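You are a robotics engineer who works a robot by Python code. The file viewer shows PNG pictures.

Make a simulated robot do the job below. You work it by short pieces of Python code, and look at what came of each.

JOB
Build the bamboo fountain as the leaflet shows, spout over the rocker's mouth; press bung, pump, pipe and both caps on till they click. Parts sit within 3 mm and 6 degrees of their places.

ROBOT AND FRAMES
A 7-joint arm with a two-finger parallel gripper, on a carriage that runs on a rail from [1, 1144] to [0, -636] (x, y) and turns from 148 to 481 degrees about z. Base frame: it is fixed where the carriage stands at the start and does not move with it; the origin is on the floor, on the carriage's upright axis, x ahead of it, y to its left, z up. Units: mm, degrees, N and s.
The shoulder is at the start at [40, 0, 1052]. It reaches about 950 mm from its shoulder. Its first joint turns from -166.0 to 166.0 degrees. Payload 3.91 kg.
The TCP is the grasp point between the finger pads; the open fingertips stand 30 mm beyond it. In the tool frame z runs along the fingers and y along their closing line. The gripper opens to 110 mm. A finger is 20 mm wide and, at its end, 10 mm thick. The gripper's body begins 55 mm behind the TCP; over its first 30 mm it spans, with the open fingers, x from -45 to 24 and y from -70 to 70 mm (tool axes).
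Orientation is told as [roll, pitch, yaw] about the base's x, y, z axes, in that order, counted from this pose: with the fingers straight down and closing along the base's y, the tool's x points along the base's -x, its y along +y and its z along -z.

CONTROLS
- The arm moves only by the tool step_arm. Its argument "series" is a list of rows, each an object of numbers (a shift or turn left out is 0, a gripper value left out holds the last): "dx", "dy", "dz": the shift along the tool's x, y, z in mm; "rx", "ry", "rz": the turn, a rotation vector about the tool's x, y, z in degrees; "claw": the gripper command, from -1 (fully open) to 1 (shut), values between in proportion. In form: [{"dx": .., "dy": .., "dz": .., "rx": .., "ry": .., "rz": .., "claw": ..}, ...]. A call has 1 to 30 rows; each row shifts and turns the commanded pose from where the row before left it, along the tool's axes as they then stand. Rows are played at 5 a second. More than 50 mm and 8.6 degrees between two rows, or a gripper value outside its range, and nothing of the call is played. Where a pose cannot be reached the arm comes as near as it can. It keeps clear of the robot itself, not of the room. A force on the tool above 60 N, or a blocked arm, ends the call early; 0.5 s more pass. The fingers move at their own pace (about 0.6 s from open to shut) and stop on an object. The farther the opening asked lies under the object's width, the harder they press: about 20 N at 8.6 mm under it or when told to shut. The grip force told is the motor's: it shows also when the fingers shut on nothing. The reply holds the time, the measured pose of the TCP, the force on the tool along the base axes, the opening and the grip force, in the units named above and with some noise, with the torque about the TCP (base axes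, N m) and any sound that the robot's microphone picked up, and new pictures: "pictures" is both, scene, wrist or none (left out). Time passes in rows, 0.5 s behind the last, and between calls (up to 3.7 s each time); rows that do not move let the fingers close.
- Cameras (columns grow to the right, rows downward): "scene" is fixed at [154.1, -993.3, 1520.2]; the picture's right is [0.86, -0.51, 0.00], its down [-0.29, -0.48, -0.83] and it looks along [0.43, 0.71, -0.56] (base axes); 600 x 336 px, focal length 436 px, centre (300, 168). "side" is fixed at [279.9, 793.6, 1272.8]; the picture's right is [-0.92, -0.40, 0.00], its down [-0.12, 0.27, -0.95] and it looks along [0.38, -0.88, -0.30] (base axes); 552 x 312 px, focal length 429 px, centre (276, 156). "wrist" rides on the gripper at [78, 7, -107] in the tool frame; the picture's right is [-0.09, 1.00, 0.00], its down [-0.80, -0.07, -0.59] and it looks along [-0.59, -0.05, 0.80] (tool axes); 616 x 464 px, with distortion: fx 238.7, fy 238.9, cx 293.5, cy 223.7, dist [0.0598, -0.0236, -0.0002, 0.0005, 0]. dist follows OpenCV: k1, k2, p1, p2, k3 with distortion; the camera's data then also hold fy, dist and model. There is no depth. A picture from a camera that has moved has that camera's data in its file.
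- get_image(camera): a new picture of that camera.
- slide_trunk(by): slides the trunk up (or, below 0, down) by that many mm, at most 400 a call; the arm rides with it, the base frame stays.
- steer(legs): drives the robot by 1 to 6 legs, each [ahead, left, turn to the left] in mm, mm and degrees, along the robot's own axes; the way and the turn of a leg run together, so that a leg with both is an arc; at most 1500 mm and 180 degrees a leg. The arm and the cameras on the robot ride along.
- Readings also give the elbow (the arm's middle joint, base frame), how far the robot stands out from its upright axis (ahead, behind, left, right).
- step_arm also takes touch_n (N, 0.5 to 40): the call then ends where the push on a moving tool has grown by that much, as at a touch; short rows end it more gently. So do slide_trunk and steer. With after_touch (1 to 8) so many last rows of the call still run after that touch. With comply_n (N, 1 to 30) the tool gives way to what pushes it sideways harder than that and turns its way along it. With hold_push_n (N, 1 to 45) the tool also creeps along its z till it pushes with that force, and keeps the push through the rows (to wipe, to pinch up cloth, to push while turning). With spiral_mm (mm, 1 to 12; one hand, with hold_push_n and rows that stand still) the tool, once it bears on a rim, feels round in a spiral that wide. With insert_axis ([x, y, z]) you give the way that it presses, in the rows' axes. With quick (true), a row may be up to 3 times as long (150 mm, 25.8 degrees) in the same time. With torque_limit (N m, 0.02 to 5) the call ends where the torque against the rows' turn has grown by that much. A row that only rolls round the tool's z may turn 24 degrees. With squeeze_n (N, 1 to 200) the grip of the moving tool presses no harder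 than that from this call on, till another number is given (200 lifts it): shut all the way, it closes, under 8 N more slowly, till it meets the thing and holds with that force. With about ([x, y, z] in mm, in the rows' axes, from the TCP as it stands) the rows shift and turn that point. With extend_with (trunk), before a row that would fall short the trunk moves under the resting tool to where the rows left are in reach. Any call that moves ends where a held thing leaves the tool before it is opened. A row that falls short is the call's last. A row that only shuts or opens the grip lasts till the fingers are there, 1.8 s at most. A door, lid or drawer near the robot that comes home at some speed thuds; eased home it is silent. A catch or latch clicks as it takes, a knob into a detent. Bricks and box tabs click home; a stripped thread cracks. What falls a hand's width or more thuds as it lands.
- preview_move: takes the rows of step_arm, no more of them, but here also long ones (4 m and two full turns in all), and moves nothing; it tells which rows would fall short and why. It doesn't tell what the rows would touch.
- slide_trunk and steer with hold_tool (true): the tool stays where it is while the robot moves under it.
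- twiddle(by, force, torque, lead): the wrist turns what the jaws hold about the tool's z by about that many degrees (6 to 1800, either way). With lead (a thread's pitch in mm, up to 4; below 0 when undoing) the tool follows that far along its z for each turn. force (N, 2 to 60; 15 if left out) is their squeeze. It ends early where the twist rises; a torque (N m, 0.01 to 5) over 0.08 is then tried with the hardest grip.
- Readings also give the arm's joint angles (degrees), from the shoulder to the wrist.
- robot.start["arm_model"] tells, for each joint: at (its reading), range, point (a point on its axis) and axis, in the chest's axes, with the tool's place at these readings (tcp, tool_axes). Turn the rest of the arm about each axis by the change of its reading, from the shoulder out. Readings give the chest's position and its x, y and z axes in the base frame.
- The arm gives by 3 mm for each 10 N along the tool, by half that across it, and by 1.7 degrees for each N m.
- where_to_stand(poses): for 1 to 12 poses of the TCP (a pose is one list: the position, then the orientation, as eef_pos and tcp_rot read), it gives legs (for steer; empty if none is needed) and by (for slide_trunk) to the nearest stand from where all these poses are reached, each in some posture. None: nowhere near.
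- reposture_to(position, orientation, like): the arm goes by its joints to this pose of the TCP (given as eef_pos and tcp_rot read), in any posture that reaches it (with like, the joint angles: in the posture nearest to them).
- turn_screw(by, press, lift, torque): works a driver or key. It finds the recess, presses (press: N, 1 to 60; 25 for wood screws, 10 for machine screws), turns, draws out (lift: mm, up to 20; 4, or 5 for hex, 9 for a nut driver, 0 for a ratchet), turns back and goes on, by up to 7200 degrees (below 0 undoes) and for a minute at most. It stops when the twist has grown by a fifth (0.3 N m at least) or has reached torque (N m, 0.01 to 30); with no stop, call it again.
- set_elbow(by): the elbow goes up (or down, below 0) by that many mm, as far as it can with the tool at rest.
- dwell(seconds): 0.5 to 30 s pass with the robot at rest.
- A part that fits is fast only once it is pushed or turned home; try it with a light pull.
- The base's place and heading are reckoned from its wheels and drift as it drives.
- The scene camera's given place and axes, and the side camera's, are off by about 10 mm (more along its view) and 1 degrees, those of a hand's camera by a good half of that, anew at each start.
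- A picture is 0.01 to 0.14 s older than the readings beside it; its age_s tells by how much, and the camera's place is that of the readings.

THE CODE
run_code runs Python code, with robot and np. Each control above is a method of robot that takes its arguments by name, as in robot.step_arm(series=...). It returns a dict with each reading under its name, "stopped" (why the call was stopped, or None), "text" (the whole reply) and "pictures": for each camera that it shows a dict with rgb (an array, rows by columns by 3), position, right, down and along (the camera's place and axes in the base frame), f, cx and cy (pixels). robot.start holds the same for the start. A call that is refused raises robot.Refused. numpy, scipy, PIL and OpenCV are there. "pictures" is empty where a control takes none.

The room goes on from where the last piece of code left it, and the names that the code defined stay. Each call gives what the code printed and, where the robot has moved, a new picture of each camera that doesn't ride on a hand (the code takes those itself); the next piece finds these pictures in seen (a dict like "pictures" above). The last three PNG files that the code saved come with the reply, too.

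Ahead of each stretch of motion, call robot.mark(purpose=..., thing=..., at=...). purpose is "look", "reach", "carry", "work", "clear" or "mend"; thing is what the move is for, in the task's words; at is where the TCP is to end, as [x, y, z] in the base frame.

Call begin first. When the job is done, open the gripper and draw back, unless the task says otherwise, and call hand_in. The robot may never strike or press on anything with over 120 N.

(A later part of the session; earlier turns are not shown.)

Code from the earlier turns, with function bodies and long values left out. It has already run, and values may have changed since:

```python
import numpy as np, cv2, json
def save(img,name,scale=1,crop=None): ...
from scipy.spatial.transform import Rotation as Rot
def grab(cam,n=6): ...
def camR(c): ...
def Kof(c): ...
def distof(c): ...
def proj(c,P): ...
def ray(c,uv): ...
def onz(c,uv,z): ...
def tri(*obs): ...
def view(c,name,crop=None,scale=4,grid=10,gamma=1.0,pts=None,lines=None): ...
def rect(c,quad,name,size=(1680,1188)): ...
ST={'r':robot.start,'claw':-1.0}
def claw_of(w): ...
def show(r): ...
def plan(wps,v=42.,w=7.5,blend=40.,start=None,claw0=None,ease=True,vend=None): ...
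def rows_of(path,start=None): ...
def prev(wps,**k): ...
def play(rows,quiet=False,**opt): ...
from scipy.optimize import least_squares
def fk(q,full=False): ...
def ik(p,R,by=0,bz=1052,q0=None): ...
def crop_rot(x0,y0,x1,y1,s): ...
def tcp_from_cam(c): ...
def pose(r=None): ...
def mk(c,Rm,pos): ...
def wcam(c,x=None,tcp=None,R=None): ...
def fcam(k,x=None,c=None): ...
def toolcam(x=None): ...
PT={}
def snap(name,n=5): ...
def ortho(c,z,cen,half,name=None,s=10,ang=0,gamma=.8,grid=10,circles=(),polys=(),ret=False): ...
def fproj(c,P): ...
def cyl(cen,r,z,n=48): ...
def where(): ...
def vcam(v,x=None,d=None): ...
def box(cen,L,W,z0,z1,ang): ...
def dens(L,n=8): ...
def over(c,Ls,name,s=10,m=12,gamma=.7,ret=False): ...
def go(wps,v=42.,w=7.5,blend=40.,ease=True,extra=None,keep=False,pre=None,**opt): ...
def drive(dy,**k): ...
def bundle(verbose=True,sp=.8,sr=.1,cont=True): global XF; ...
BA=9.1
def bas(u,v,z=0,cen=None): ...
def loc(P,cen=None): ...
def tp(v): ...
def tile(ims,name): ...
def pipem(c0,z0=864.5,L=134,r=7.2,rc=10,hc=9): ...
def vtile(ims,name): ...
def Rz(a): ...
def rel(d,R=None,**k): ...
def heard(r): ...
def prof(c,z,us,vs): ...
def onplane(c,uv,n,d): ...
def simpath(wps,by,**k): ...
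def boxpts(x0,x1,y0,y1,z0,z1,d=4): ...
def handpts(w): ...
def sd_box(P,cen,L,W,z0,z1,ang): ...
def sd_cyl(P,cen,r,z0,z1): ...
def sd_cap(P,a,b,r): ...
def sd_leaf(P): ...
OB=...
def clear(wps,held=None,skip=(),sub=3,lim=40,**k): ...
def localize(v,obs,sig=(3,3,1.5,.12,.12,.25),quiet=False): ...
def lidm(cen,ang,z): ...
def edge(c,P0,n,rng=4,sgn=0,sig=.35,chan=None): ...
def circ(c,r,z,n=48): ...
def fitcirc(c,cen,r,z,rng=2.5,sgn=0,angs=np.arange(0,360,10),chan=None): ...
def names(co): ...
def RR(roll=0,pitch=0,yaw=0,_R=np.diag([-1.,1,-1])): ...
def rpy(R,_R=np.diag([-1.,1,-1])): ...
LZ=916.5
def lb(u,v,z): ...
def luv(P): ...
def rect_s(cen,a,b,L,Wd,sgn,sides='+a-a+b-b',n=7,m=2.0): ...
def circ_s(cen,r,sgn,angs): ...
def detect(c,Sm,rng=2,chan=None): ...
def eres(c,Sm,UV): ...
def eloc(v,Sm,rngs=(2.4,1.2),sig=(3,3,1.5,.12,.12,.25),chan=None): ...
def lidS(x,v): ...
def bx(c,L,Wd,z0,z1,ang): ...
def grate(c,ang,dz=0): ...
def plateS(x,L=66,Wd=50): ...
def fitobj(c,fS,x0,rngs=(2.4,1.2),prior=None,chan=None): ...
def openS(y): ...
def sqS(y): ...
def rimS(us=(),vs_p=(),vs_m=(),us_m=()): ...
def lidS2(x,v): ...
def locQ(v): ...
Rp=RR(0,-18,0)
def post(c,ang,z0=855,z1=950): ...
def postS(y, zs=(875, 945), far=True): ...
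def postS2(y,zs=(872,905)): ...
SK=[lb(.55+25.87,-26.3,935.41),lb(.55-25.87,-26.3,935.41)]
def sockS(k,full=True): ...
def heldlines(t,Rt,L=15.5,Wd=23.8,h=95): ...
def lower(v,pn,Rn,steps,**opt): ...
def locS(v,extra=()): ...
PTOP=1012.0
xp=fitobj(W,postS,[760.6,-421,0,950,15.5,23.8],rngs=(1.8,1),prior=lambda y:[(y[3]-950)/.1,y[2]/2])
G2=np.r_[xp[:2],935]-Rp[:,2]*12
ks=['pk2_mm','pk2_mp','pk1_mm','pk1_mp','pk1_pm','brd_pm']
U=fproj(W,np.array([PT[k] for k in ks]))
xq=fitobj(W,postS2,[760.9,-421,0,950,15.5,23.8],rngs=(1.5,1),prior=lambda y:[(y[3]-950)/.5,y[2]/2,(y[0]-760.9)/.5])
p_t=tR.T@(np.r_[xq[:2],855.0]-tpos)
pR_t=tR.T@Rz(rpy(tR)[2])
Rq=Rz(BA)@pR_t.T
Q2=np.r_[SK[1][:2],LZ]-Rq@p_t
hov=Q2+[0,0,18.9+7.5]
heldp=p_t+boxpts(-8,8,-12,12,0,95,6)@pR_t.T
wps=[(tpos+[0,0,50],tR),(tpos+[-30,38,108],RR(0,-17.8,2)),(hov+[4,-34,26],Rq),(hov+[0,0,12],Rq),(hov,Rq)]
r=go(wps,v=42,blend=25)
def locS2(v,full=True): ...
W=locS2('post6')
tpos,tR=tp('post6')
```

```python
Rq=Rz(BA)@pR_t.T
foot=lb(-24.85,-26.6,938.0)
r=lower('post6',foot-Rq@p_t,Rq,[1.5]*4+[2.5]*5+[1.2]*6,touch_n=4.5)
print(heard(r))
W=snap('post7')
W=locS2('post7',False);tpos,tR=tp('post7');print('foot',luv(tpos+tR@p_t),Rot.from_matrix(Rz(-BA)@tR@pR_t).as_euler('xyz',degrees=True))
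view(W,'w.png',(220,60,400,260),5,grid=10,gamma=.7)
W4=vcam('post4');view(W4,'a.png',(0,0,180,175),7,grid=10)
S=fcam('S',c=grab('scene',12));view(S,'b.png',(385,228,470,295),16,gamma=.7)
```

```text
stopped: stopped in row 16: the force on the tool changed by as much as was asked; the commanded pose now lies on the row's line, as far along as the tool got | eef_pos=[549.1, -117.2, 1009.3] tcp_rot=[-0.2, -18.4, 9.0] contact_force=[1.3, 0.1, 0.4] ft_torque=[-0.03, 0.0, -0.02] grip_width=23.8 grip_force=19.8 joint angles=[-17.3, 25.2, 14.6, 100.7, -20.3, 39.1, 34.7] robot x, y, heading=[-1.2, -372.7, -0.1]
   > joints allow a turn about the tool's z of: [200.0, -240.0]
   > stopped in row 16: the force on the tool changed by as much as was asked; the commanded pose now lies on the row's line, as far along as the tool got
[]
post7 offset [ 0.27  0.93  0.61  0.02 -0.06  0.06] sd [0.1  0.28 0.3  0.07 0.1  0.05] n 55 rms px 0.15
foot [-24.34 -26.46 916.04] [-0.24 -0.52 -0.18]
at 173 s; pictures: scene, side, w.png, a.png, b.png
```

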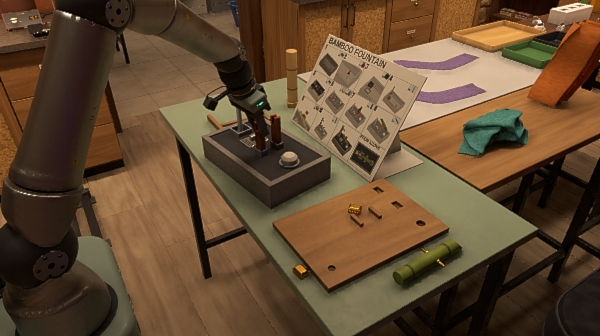

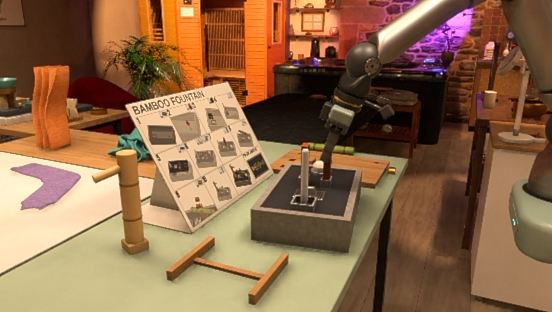

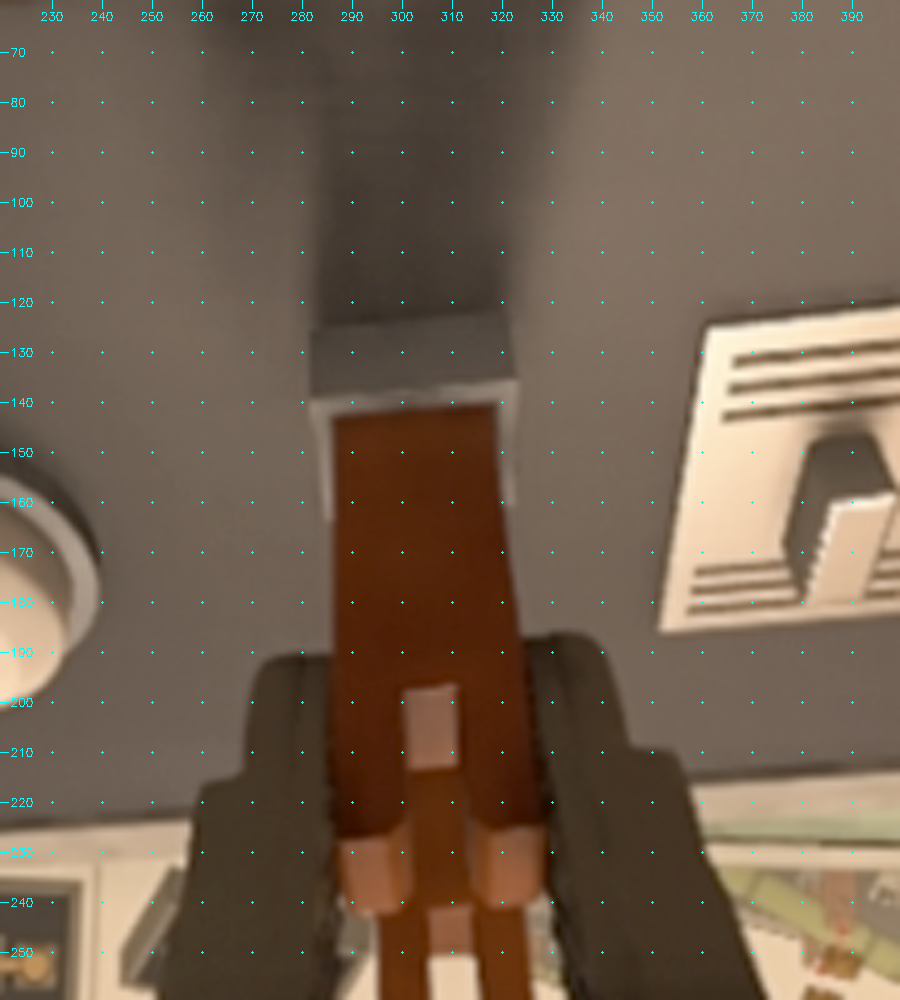

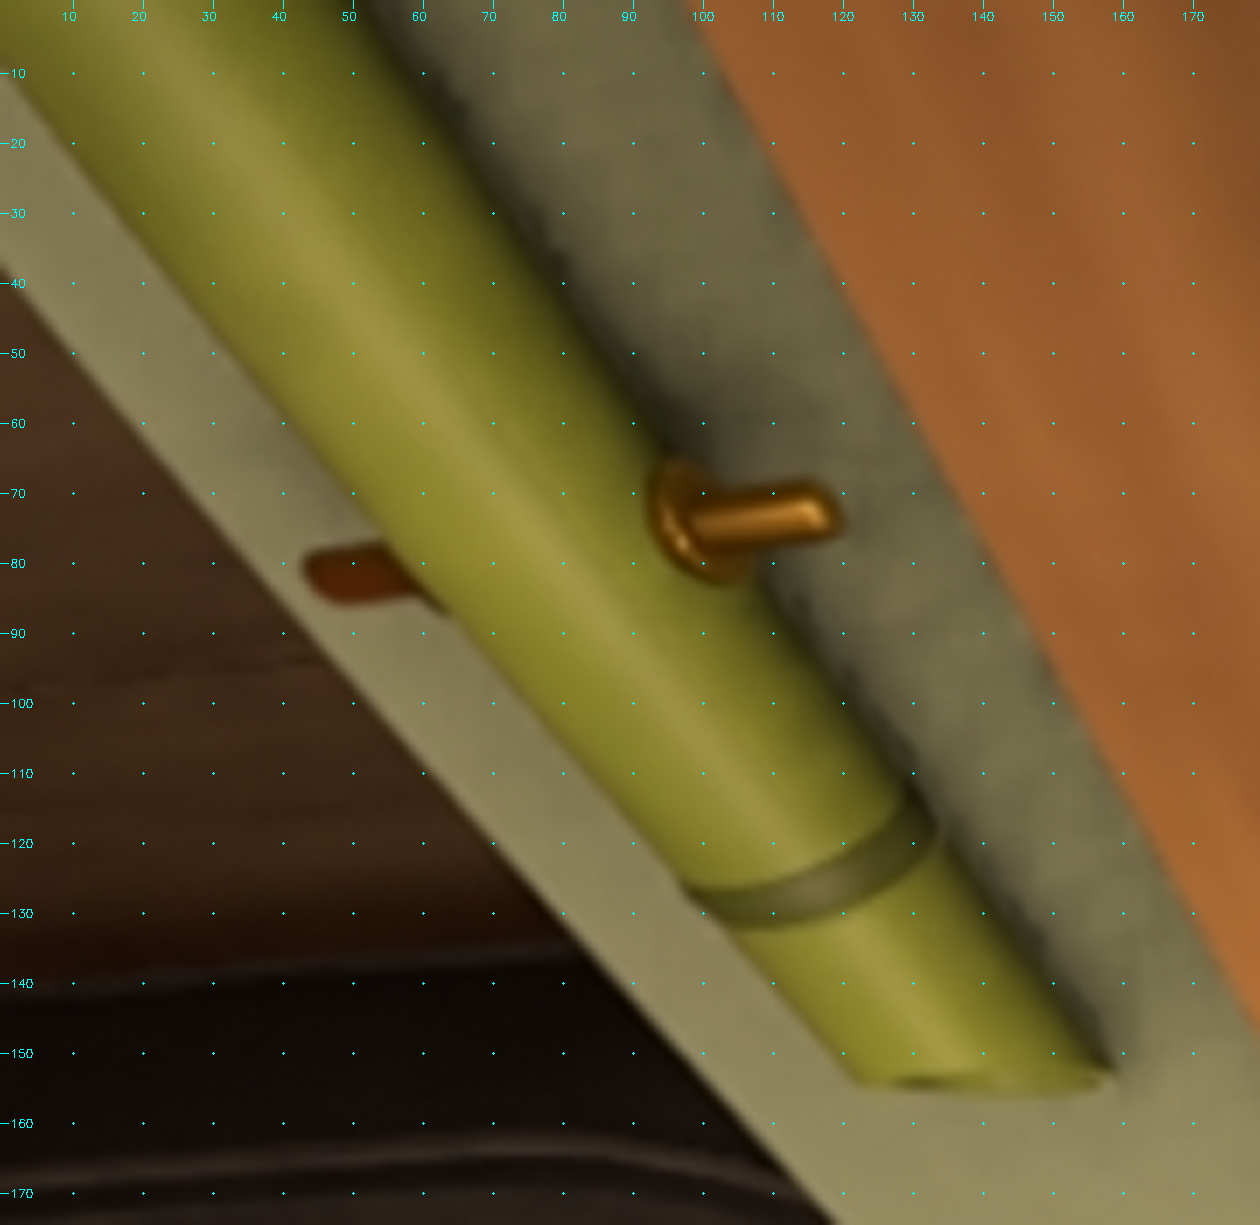

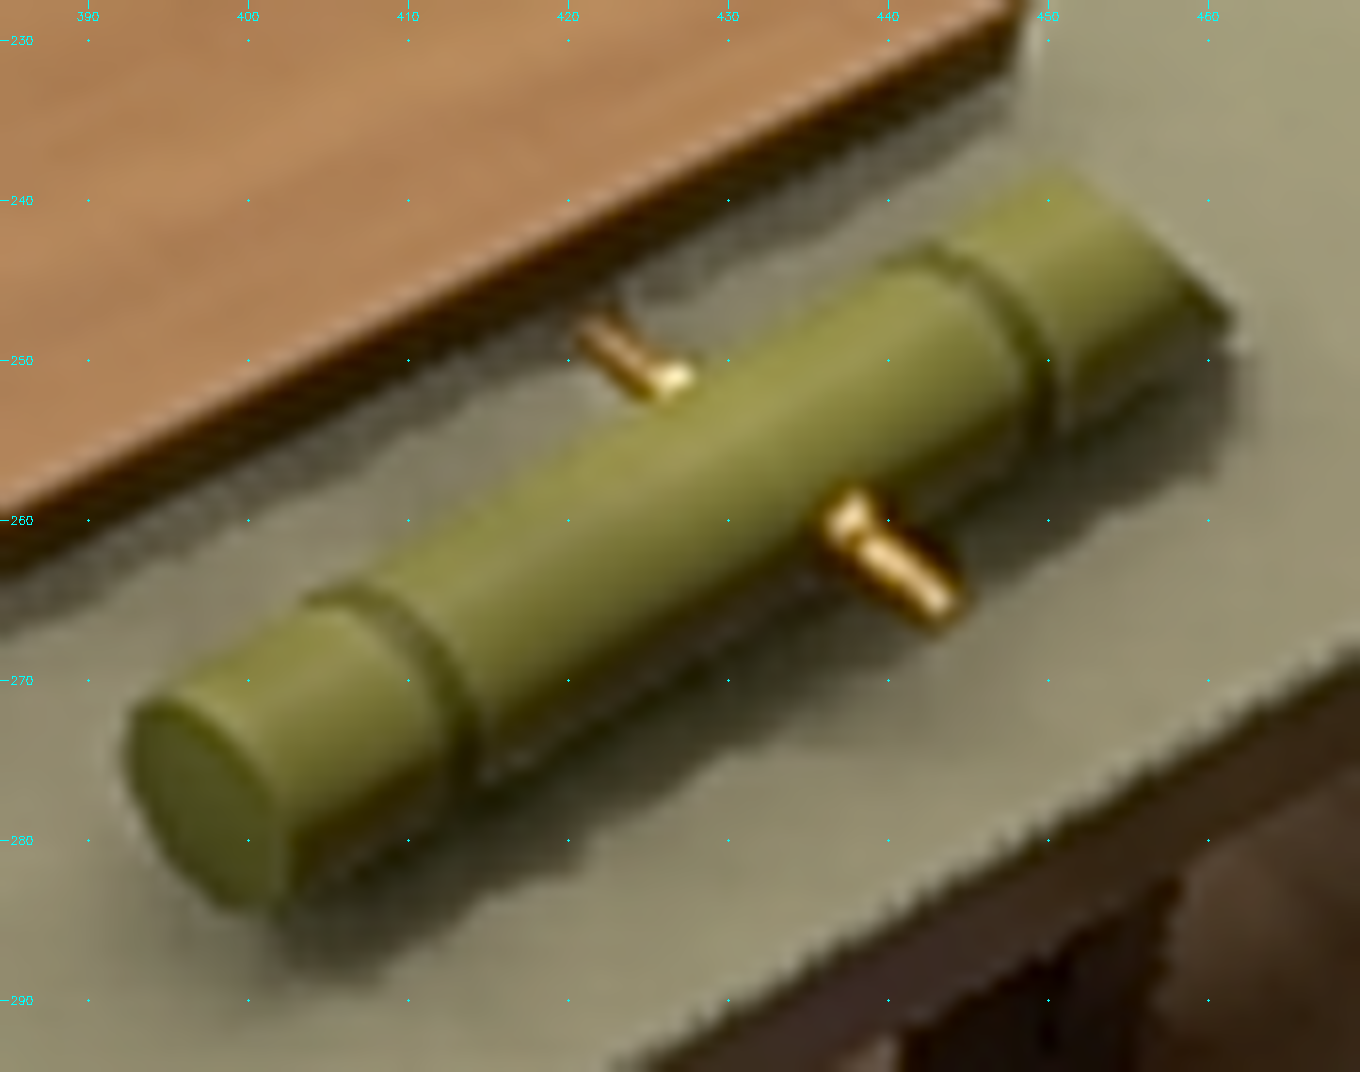

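```python
def ring3(c,ax,r,n=32):
    ax=ax/np.linalg.norm(ax);a=np.cross(ax,[0,0,1.]) if abs(ax[2])<.9 else np.cross(ax,[1.,0,0]);a/=np.linalg.norm(a);b=np.cross(ax,a);t=np.linspace(0,2*np.pi,n+1)[:,None]
    return c+r*(np.cos(t)*a+np.sin(t)*b)
def cylS(cam,c,ax,r,ss,sg=(0,0)):
    """silhouette samples of a cylinder"""
    out=[];cp=np.array(cam['position'])
    for s in ss:
        p_=c+ax*s;d=cp-p_;d=d-(d@ax)*ax;L_=np.linalg.norm(d);d/=L_;e=np.cross(ax,d)
        for k,sgn in enumerate((1,-1)):
            n_=d*(r/L_)+sgn*e*np.sqrt(1-(r/L_)**2);out.append((p_+r*n_,n_,sg[k],ax))
    return out
def rockR(y): return Rot.from_euler('xyz',[y[5],y[4],y[3]],degrees=True).as_matrix()
def rock_lines(c,Rk,r=14.5,tail=-97,m0=66,m1=93):
    ax,sd,up=Rk.T;L_=[ring3(c+ax*s,ax,r) for s in (tail,-70,48)]
    t=np.linspace(0,2*np.pi,33)[:,None];L_.append(c+r*(np.cos(t)*up+np.sin(t)*sd)+ax*((m0+m1)/2-(m1-m0)/2*np.cos(t)))
    for s in (1,-1): L_+=[ring3(c+sd*s*31,sd,3),ring3(c+sd*s*17,sd,6.5),ring3(c+sd*s*17,sd,3)]
    return L_
W4=vcam('post4');green=(0,0,1)
def fS(y,cam,ss): 
    Rk=rockR(y);return cylS(cam,np.array(y[:3]),Rk[:,0],y[6],ss,(1,1))
y=np.array([705.7,-592.7,866.5,2,0,0,14.3])
for rng in (3,1.5):
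    A=[(W4,np.r_[-40:-12:5,14:42:5,55:62:5]),(S,np.r_[-90:-75:5,-60:-15:5,20:40:5,55:62:5])]
    UVs=[detect(cam,[s[:3] for s in fS(y,cam,ss)],rng,chan=green) for cam,ss in A]
    for u_ in UVs: pass
    s=least_squares(lambda y:np.r_[np.concatenate([eres(cam,fS(y,cam,ss),uv)/.3 for (cam,ss),uv in zip(A,UVs)]),(y[0]-705.7)/.1,y[5]/.1,y[4]/.1,(y[2]-y[6]-852)/.5],y,loss='cauchy');y=s.x
print(y,np.std(s.fun))
Lr=rock_lines(y[:3],rockR(y),y[6])
view(W4,'a.png',(0,0,180,175),7,grid=10,lines=[fproj(W4,l) for l in Lr],pts=UVs[0][np.isfinite(UVs[0][:,0])])
view(S,'b.png',(385,228,470,295),16,gamma=.7,lines=[fproj(S,l) for l in Lr],pts=UVs[1][np.isfinite(UVs[1][:,0])])
```

```text
[ 705.7  -592.09  865.05    2.68    0.01    0.     14.88] 1.3983771226685855
at 173 s; pictures: a.png, b.png
```

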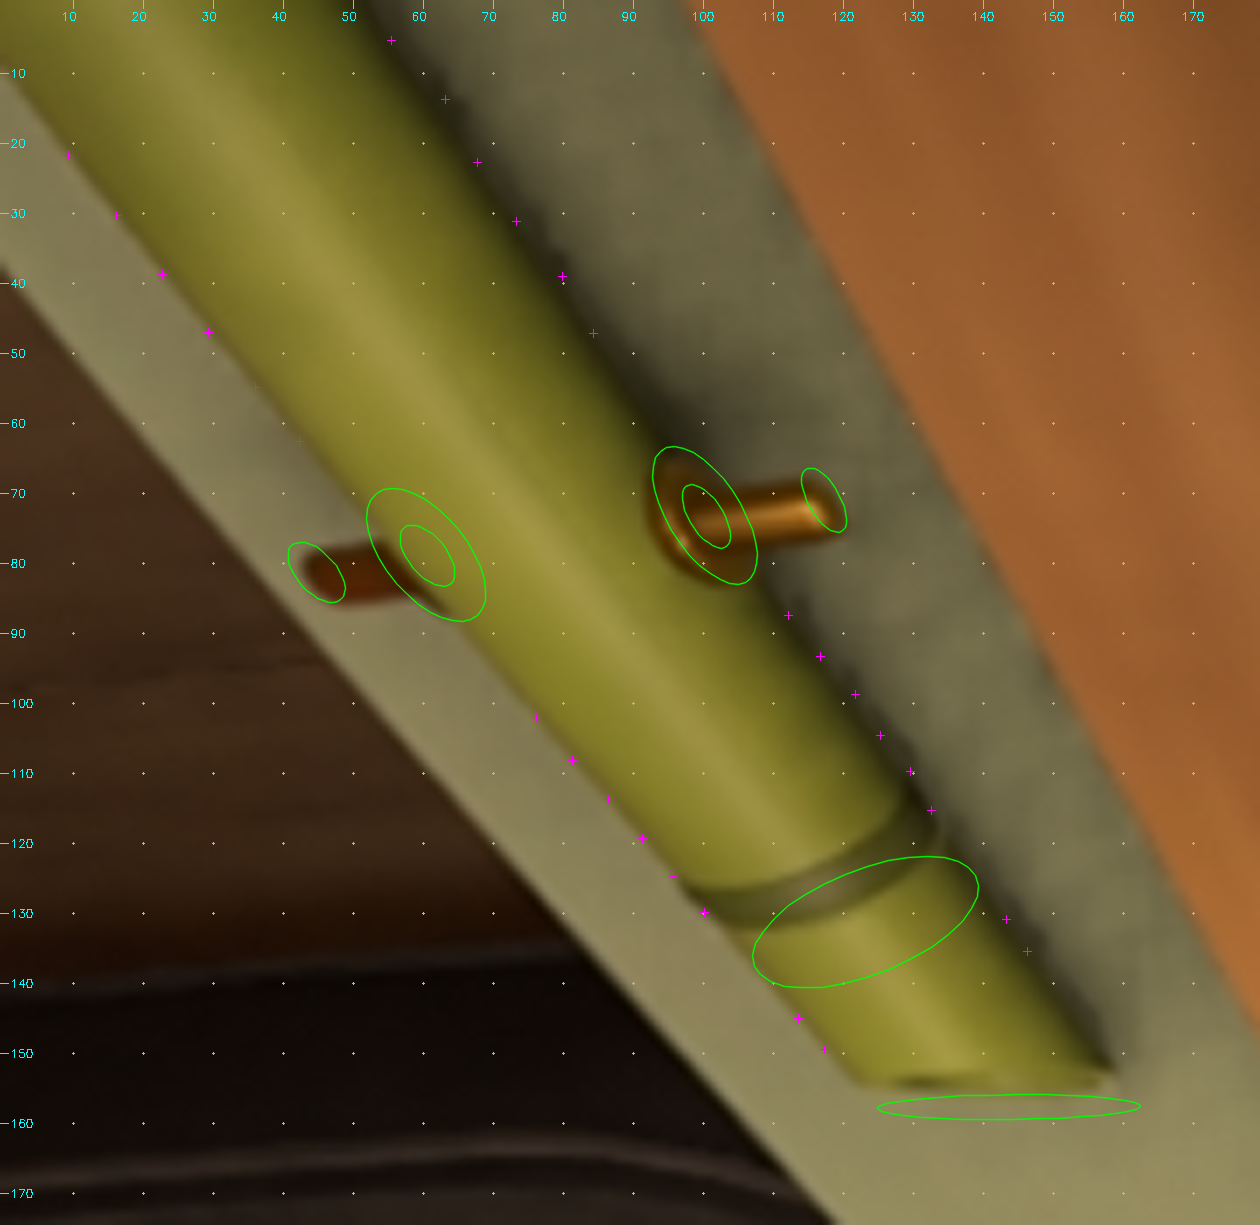

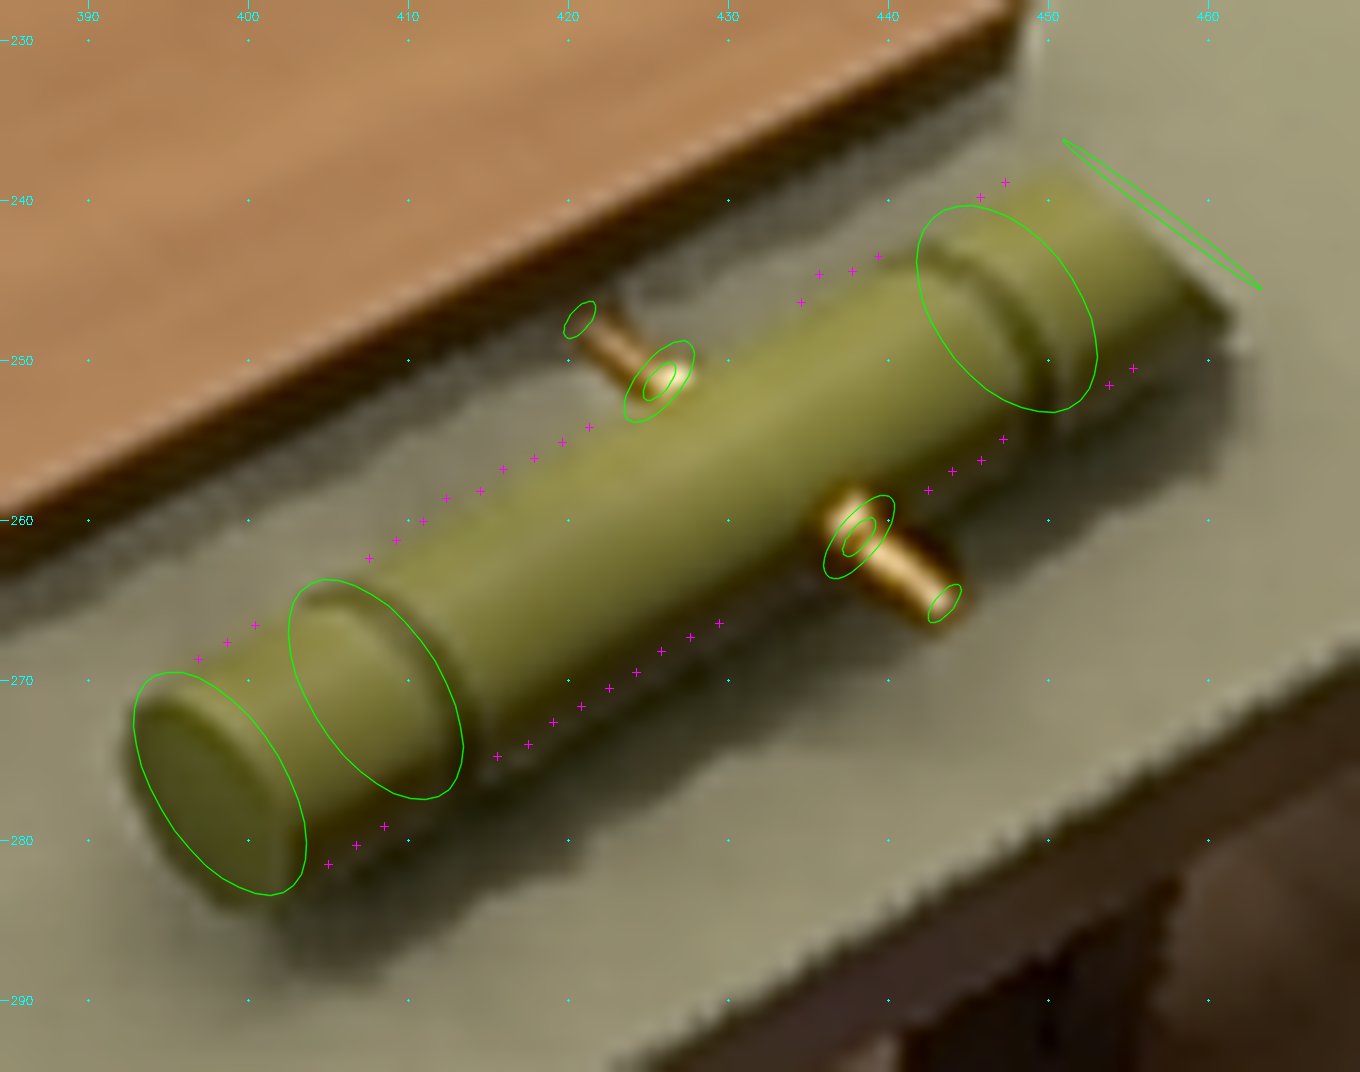

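```python
OB['postB']=lambda P:sd_box(P,SK[1],15.6,23.8,LZ,PTOP,BA)
RK=np.array([705.7,-592.6,865.6]);RKy=2.3
axk=Rz(RKy)[:,0]
OB['rocker']=lambda P:sd_cap(P,RK-85*axk,RK+75*axk,14)
tpos,tR=pose()
Rr=RR(0,0,RKy)
GR=RK-38*axk+[0,0,20.5]
HR=GR+[0,0,48]
wps=[(tpos+[-8,0,58],tR,claw_of(46)),(np.array([585,-260,1062.]),RR(0,-12,7),claw_of(48)),(HR+[-6,18,26],Rr),(HR,Rr,claw_of(48))]
clear(wps+[(GR,Rr)],claw0=claw_of(42),blend=24)
print(simpath(wps+[(GR,Rr),(GR+[0,0,60],Rr)],-372).round()[::3])
robot.mark(purpose='clear',thing='second post',at=(tpos+[-8,0,58]).tolist())
r=play([dict(claw=claw_of(42))],quiet=True);print(heard(r))
robot.mark(purpose='reach',thing='rocker',at=GR.tolist())
r=go(wps,blend=24,v=46)
print(heard(r))
W=snap('rock0')
view(W,'w.png',None,2,grid=50)
print(tp('rock0')[0],rpy(tp('rock0')[1]))
view(W,'a.png',(230,0,400,280),5,grid=10,lines=[fproj(W,l) for l in rock_lines(RK,Rz(RKy),14,-99,62,89)])
```

```text
17 rows; clearances: [(('fing', 'table'), (4.1, 17)), (('fing', 'postB'), (8.6, 2)), (('fing', 'rocker'), (10.0, 17)), (('fing', 'board'), (12.8, 17)), (('fing', 'postA'), (30.6, 1))]
[[-17.  24.  15. 100. -20.  41.  34.   0.]
 [ -7.  21.  16.  98. -12.  49.  20.   0.]
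 [  5.  25.  15.  94.  -8.  52.   6.   0.]
 [ 14.  32.  13.  87.  -7.  56.  -5.   0.]
 [ 21.  43.  11.  73.  -8.  62. -13.   0.]
 [ 24.  54.   9.  64.  -9.  63. -17.   0.]]
[]
stopped: None | eef_pos=[666.6, -594.4, 936.3] tcp_rot=[0.0, -0.2, 2.2] contact_force=[-0.5, 0.3, 0.2] ft_torque=[-0.02, -0.03, -0.01] grip_width=47.9 grip_force=0.0 joint angles=[23.7, 51.8, 7.8, 63.2, -6.6, 65.2, -18.3] robot x, y, heading=[-1.2, -372.7, -0.1]
   > joints allow a turn about the tool's z of: [210.0, -170.0]
[]
[ 665.37 -595.36  936.  ] [ 0.01 -0.15  2.14]
at 177 s; pictures: scene, side, w.png, a.png
```

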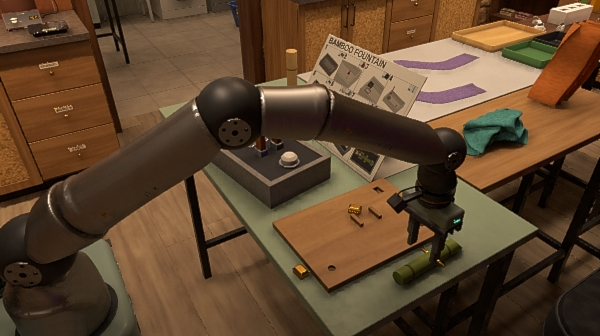

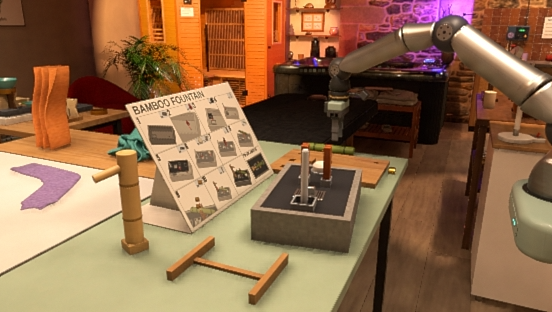

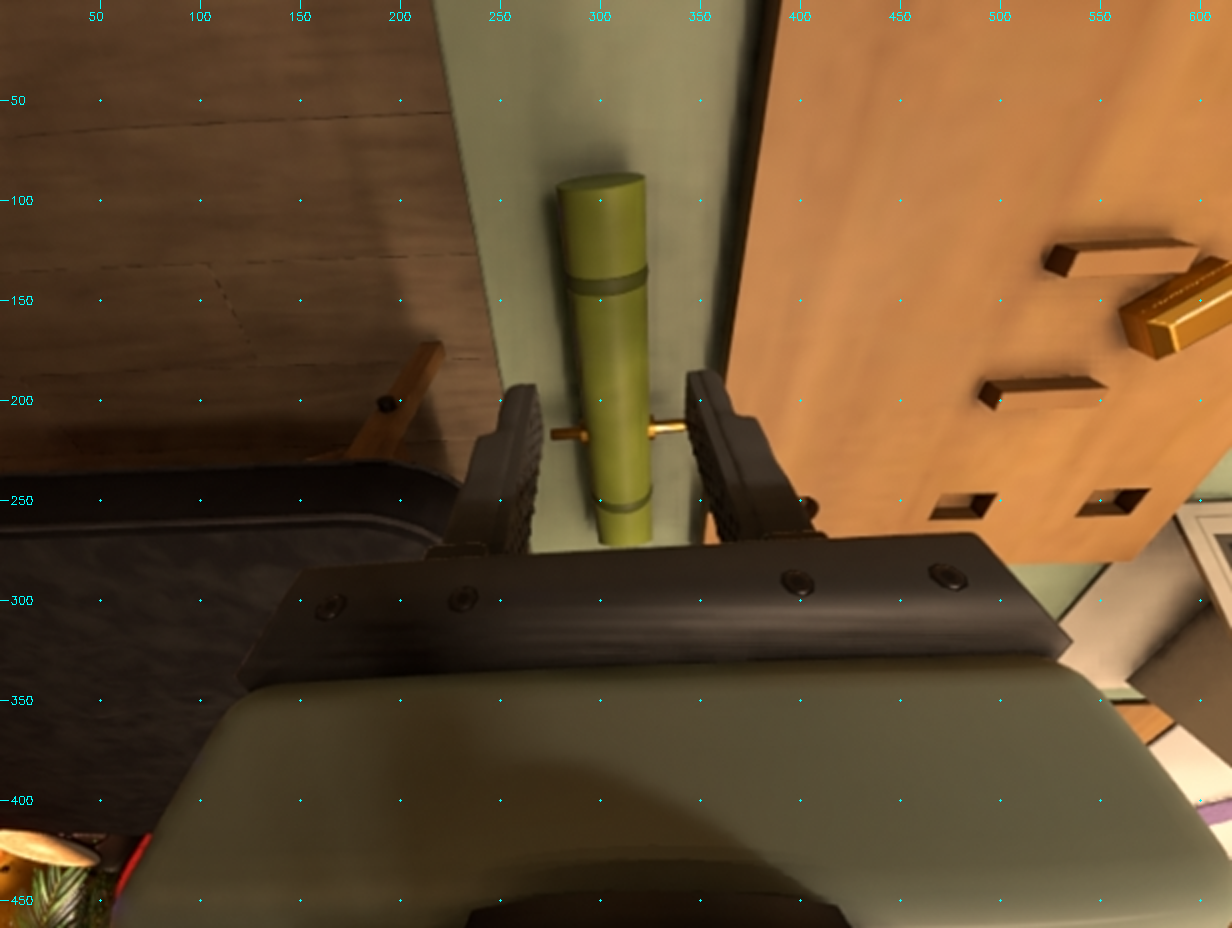

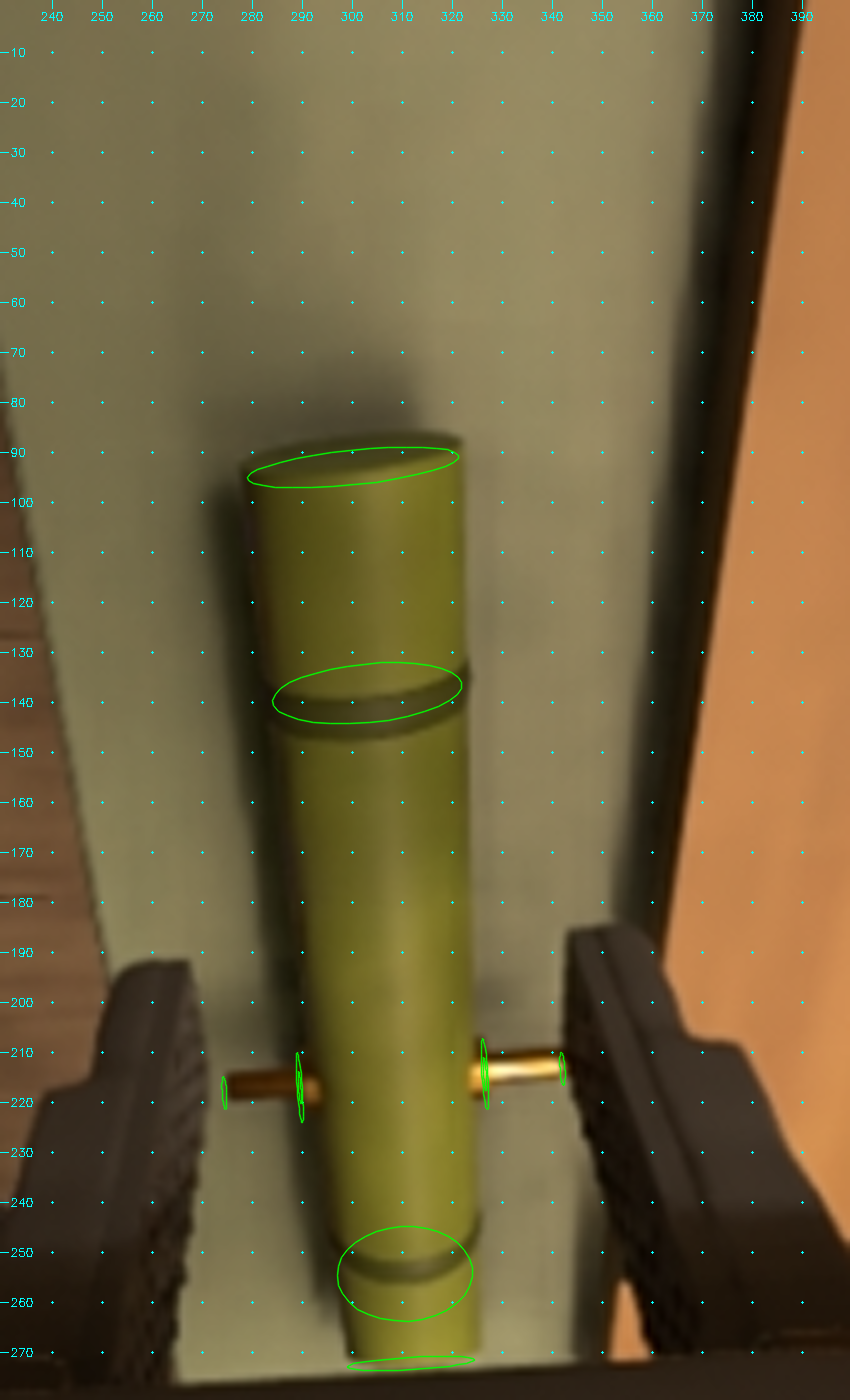

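```python
def brdS():
    Sm=[]
    for c in ((760.6,-350.7),(760.6,-421)):
        Sm+=rect_s(np.r_[c,864.8],np.array([1.,0,0]),np.array([0,1.,0]),18,26.2,1,'+a+b',n=5,m=3)
    Sm+=[(np.array([x_,-546.65,864.8]),np.array([0,-1.,0]),-1) for x_ in np.arange(575,680,10)]
    Sm+=[(np.array([805.2,y_,864.8]),np.array([1.,0,0]),-1) for y_ in np.arange(-390,-320,10)]
    return Sm
W=eloc('rock0',brdS(),rngs=(3,1.5),chan=(1,-.4,-.4))
tpos,tR=tp('rock0');print(tpos)
ortho(W,865.6,RK-15*axk,(100,40),'a.png',s=7,ang=RKy,grid=5)
ortho(W,865.6,RK,(15,38),'b.png',s=16,ang=RKy,grid=5)
ortho(vcam('post4'),865.6,RK,(15,38),'c.png',s=16,ang=RKy,grid=5)
```

```text
rock0 offset [ 0.32 -0.99  0.54  0.    0.01  0.07] sd [0.7  0.18 0.63 0.09 0.11 0.09] n 38 rms px 0.15
[ 665.69 -596.35  936.54]
at 177 s; pictures: a.png, b.png, c.png
```

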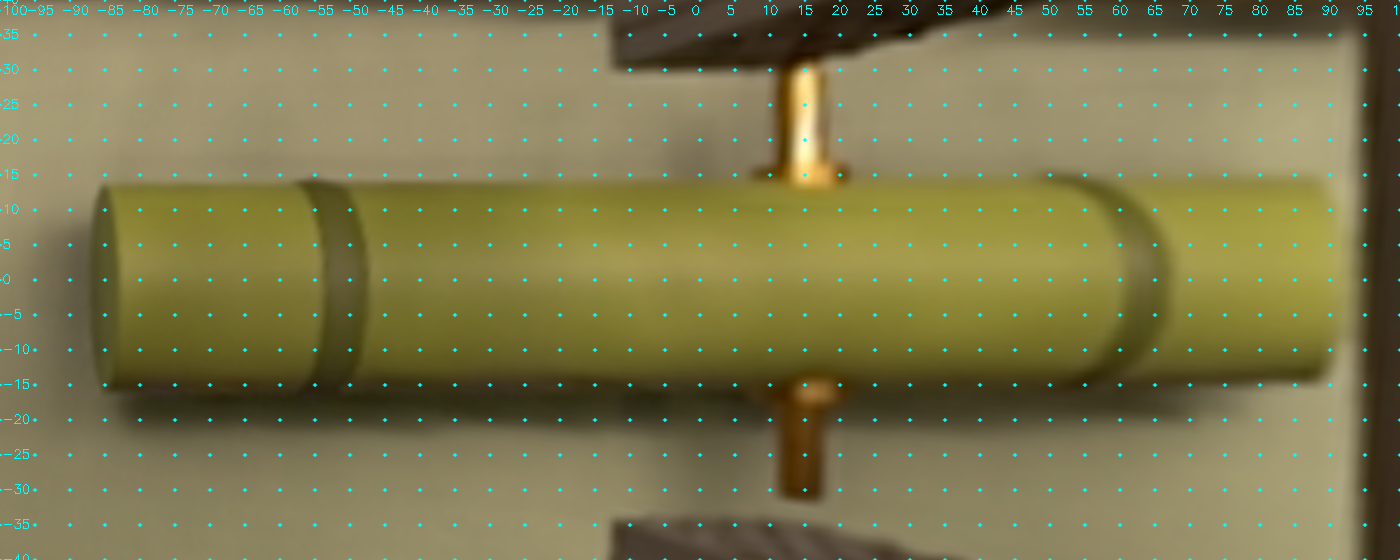

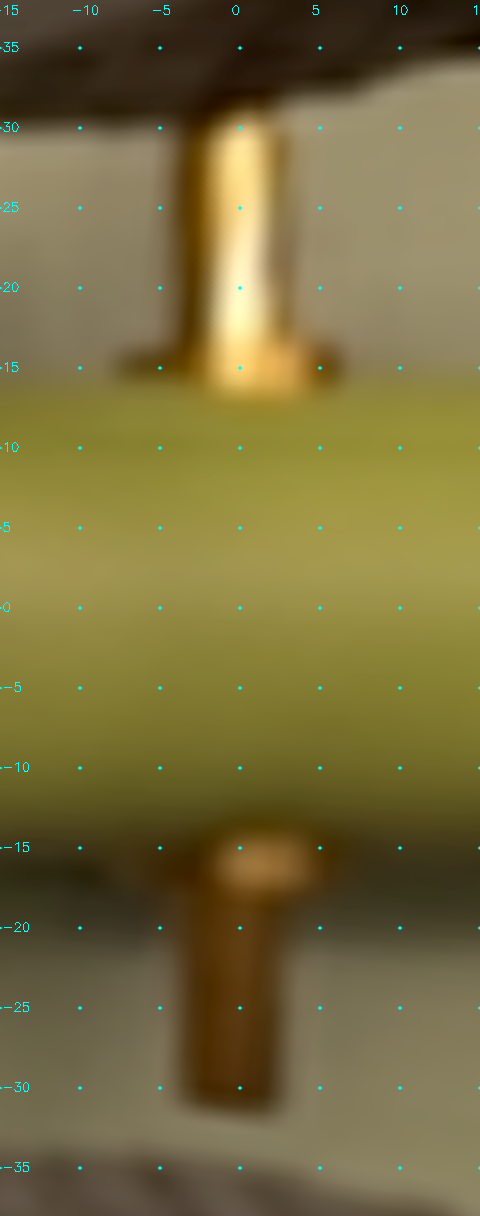

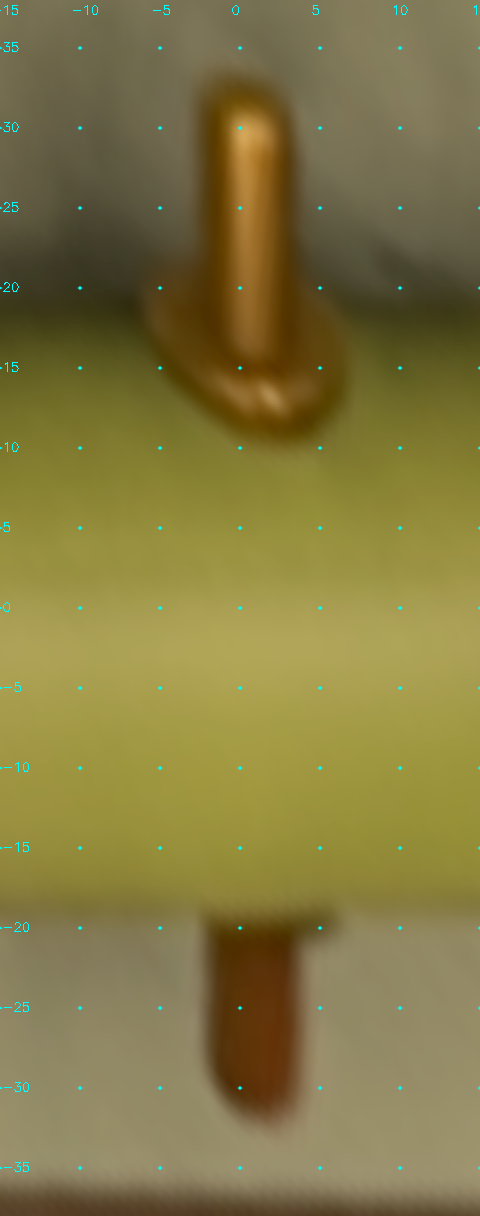

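```python
RKy=2.6;axk=Rz(RKy)[:,0];RK2=RK-0.5*axk-0.3*Rz(RKy)[:,1]
Rr=RR(0,0,RKy);GR=RK2-38*axk+[0,0,20.5]
ST['cmd']=tp('rock0')
r=go([(GR,Rr,claw_of(46))],keep=True,v=22,extra=[dict(claw=1.0)])
print(heard(r))
W=snap('rock1');tpos,tR=tp('rock1');print(tpos,rpy(tR))
view(W,'a.png',(220,0,400,290),5,grid=10)
ortho(W,865.6,RK2-15*axk,(100,40),'b.png',s=7,ang=RKy,grid=5)
```

```text
stopped: None | eef_pos=[668.2, -593.2, 886.3] tcp_rot=[0.0, -0.1, 2.7] contact_force=[0.2, 0.4, -0.4] ft_torque=[0.0, -0.02, 0.02] grip_width=28.4 grip_force=20.0 joint angles=[23.3, 55.5, 7.4, 64.4, -7.0, 60.3, -18.3] robot x, y, heading=[-1.2, -372.7, -0.1]
   > joints allow a turn about the tool's z of: [220.0, -170.0]
[]
[ 668.83 -592.58  884.34] [ 0.05 -0.11  2.67]
at 179 s; pictures: scene, side, a.png, b.png
```

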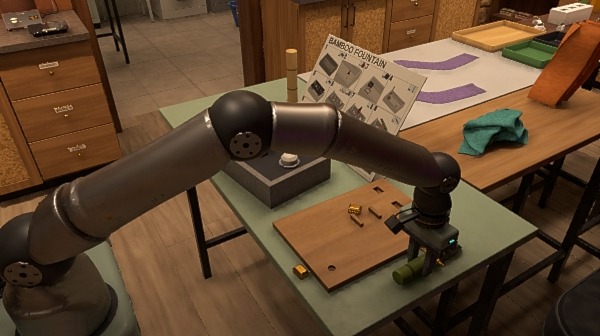

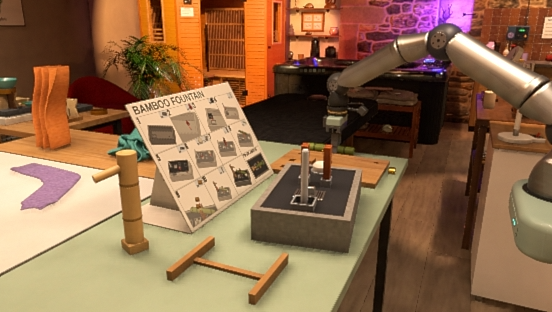

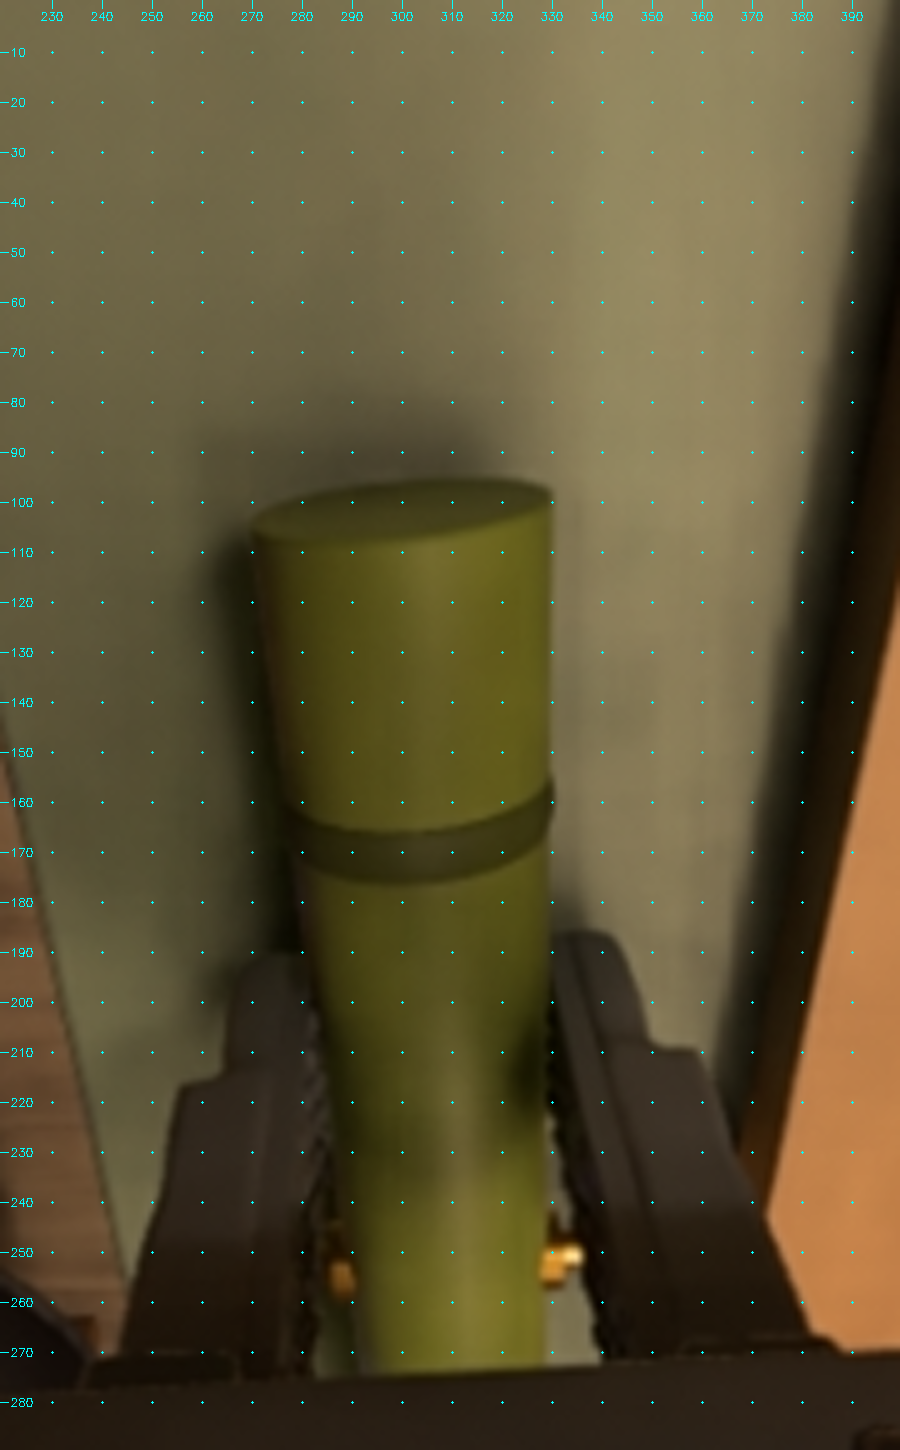

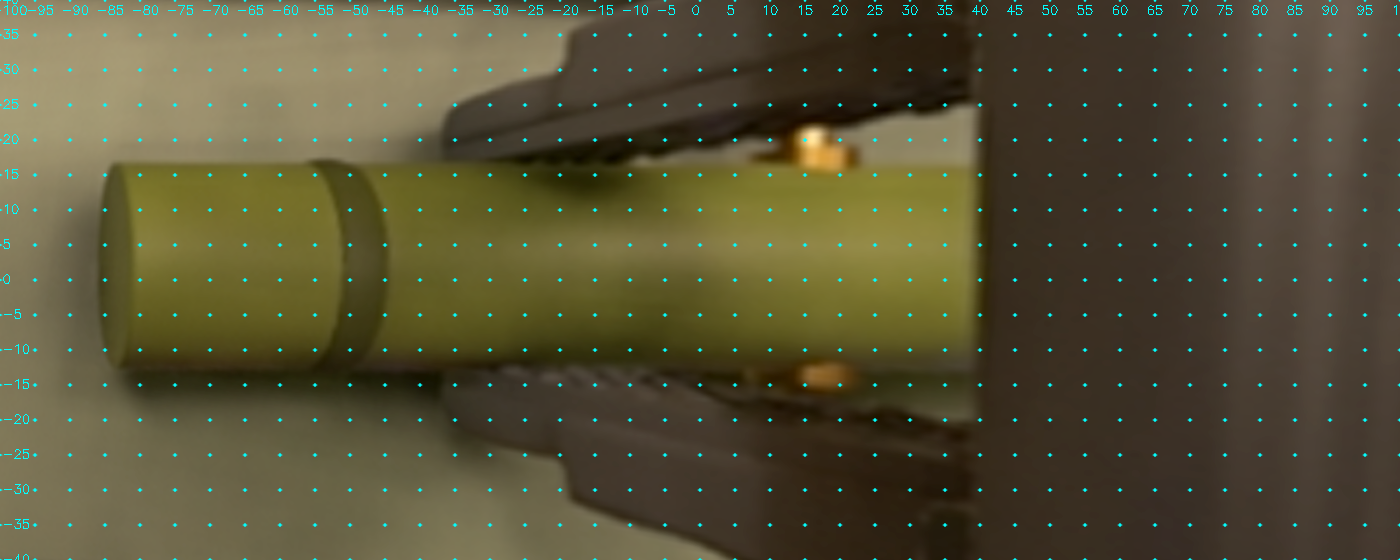

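```python
pinw=onz(W,fproj(W,(RK2+0.2*axk+2.0*Rz(RKy)[:,1])[None])[0],864.1)
k_t=tR.T@(pinw-tpos);print(k_t)
kR_t=np.diag([-1.,1,-1])   # rocker frame in the tool frame
TH=19.5
Rk=RR(0,-TH,BA+90)
PIV=lb(.55,-26.3,993.2)
QK=PIV-Rk@k_t;print(QK,luv(QK))
hov=QK+[0,0,37]
OB.pop('rocker')
heldk=k_t+np.vstack([np.vstack([ring3(np.array([s,0,0.]),np.array([1.,0,0]),14.3,12) for s in np.arange(-100,90,9)]),boxpts(-3,3,-31,31,-3,3,4)])@kR_t.T
wps=[(tpos+[-2,3,60],RR(0,-2,8)),(np.array([635,-400,1035.]),RR(0,-12,55)),(hov+[3,-22,24],Rk),(hov,Rk)]
clear(wps,held=heldk,skip=('table',),blend=40)
print(simpath(wps+[(QK,Rk)],-372).round()[::3])
robot.mark(purpose='carry',thing='rocker',at=QK.tolist())
r=go(wps,v=42,blend=40)
print(heard(r))
W=snap('rock2'); view(W,'w.png',None,2,grid=50)
print(tp('rock2')[0],rpy(tp('rock2')[1]))
```

```text
[-37.89  -0.05  20.32]
[ 585.64 -154.92  999.7 ] [  0.5 -68.8 999.7]
17 rows; clearances: [(('held', 'postA'), (8.5, 17)), (('held', 'postB'), (8.5, 17)), (('fing', 'postA'), (11.2, 17)), (('fing', 'postB'), (11.2, 17)), (('held', 'board'), (12.8, 1)), (('fing', 'board'), (20.2, 1)), (('held', 'stone'), (38.6, 17))]
[[ 24.  54.   8.  65.  -7.  61. -20.   0.]
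 [ 24.  44.  14.  73.  -7.  60. -32.   0.]
 [ 25.  37.  22.  81.  -7.  59. -45.   0.]
 [ 24.  34.  31.  85.  -6.  59. -58.   0.]
 [ 20.  34.  39.  85.  -5.  62. -69.   0.]
 [ 13.  39.  43.  83.  -7.  62. -74.   0.]]
stopped: None | eef_pos=[587.1, -154.3, 1037.1] tcp_rot=[0.2, -19.6, 98.9] contact_force=[-0.4, -0.5, -1.1] ft_torque=[-0.02, -0.01, 0.01] grip_width=28.4 grip_force=19.9 joint angles=[12.6, 39.0, 43.1, 82.8, -7.2, 62.1, -73.4] robot x, y, heading=[-1.2, -372.7, -0.1]
   > joints allow a turn about the tool's z of: [270.0, -130.0]
[]
[ 586.12 -154.59 1036.06] [  0.13 -19.56  98.89]
at 183 s; pictures: scene, side, w.png
```

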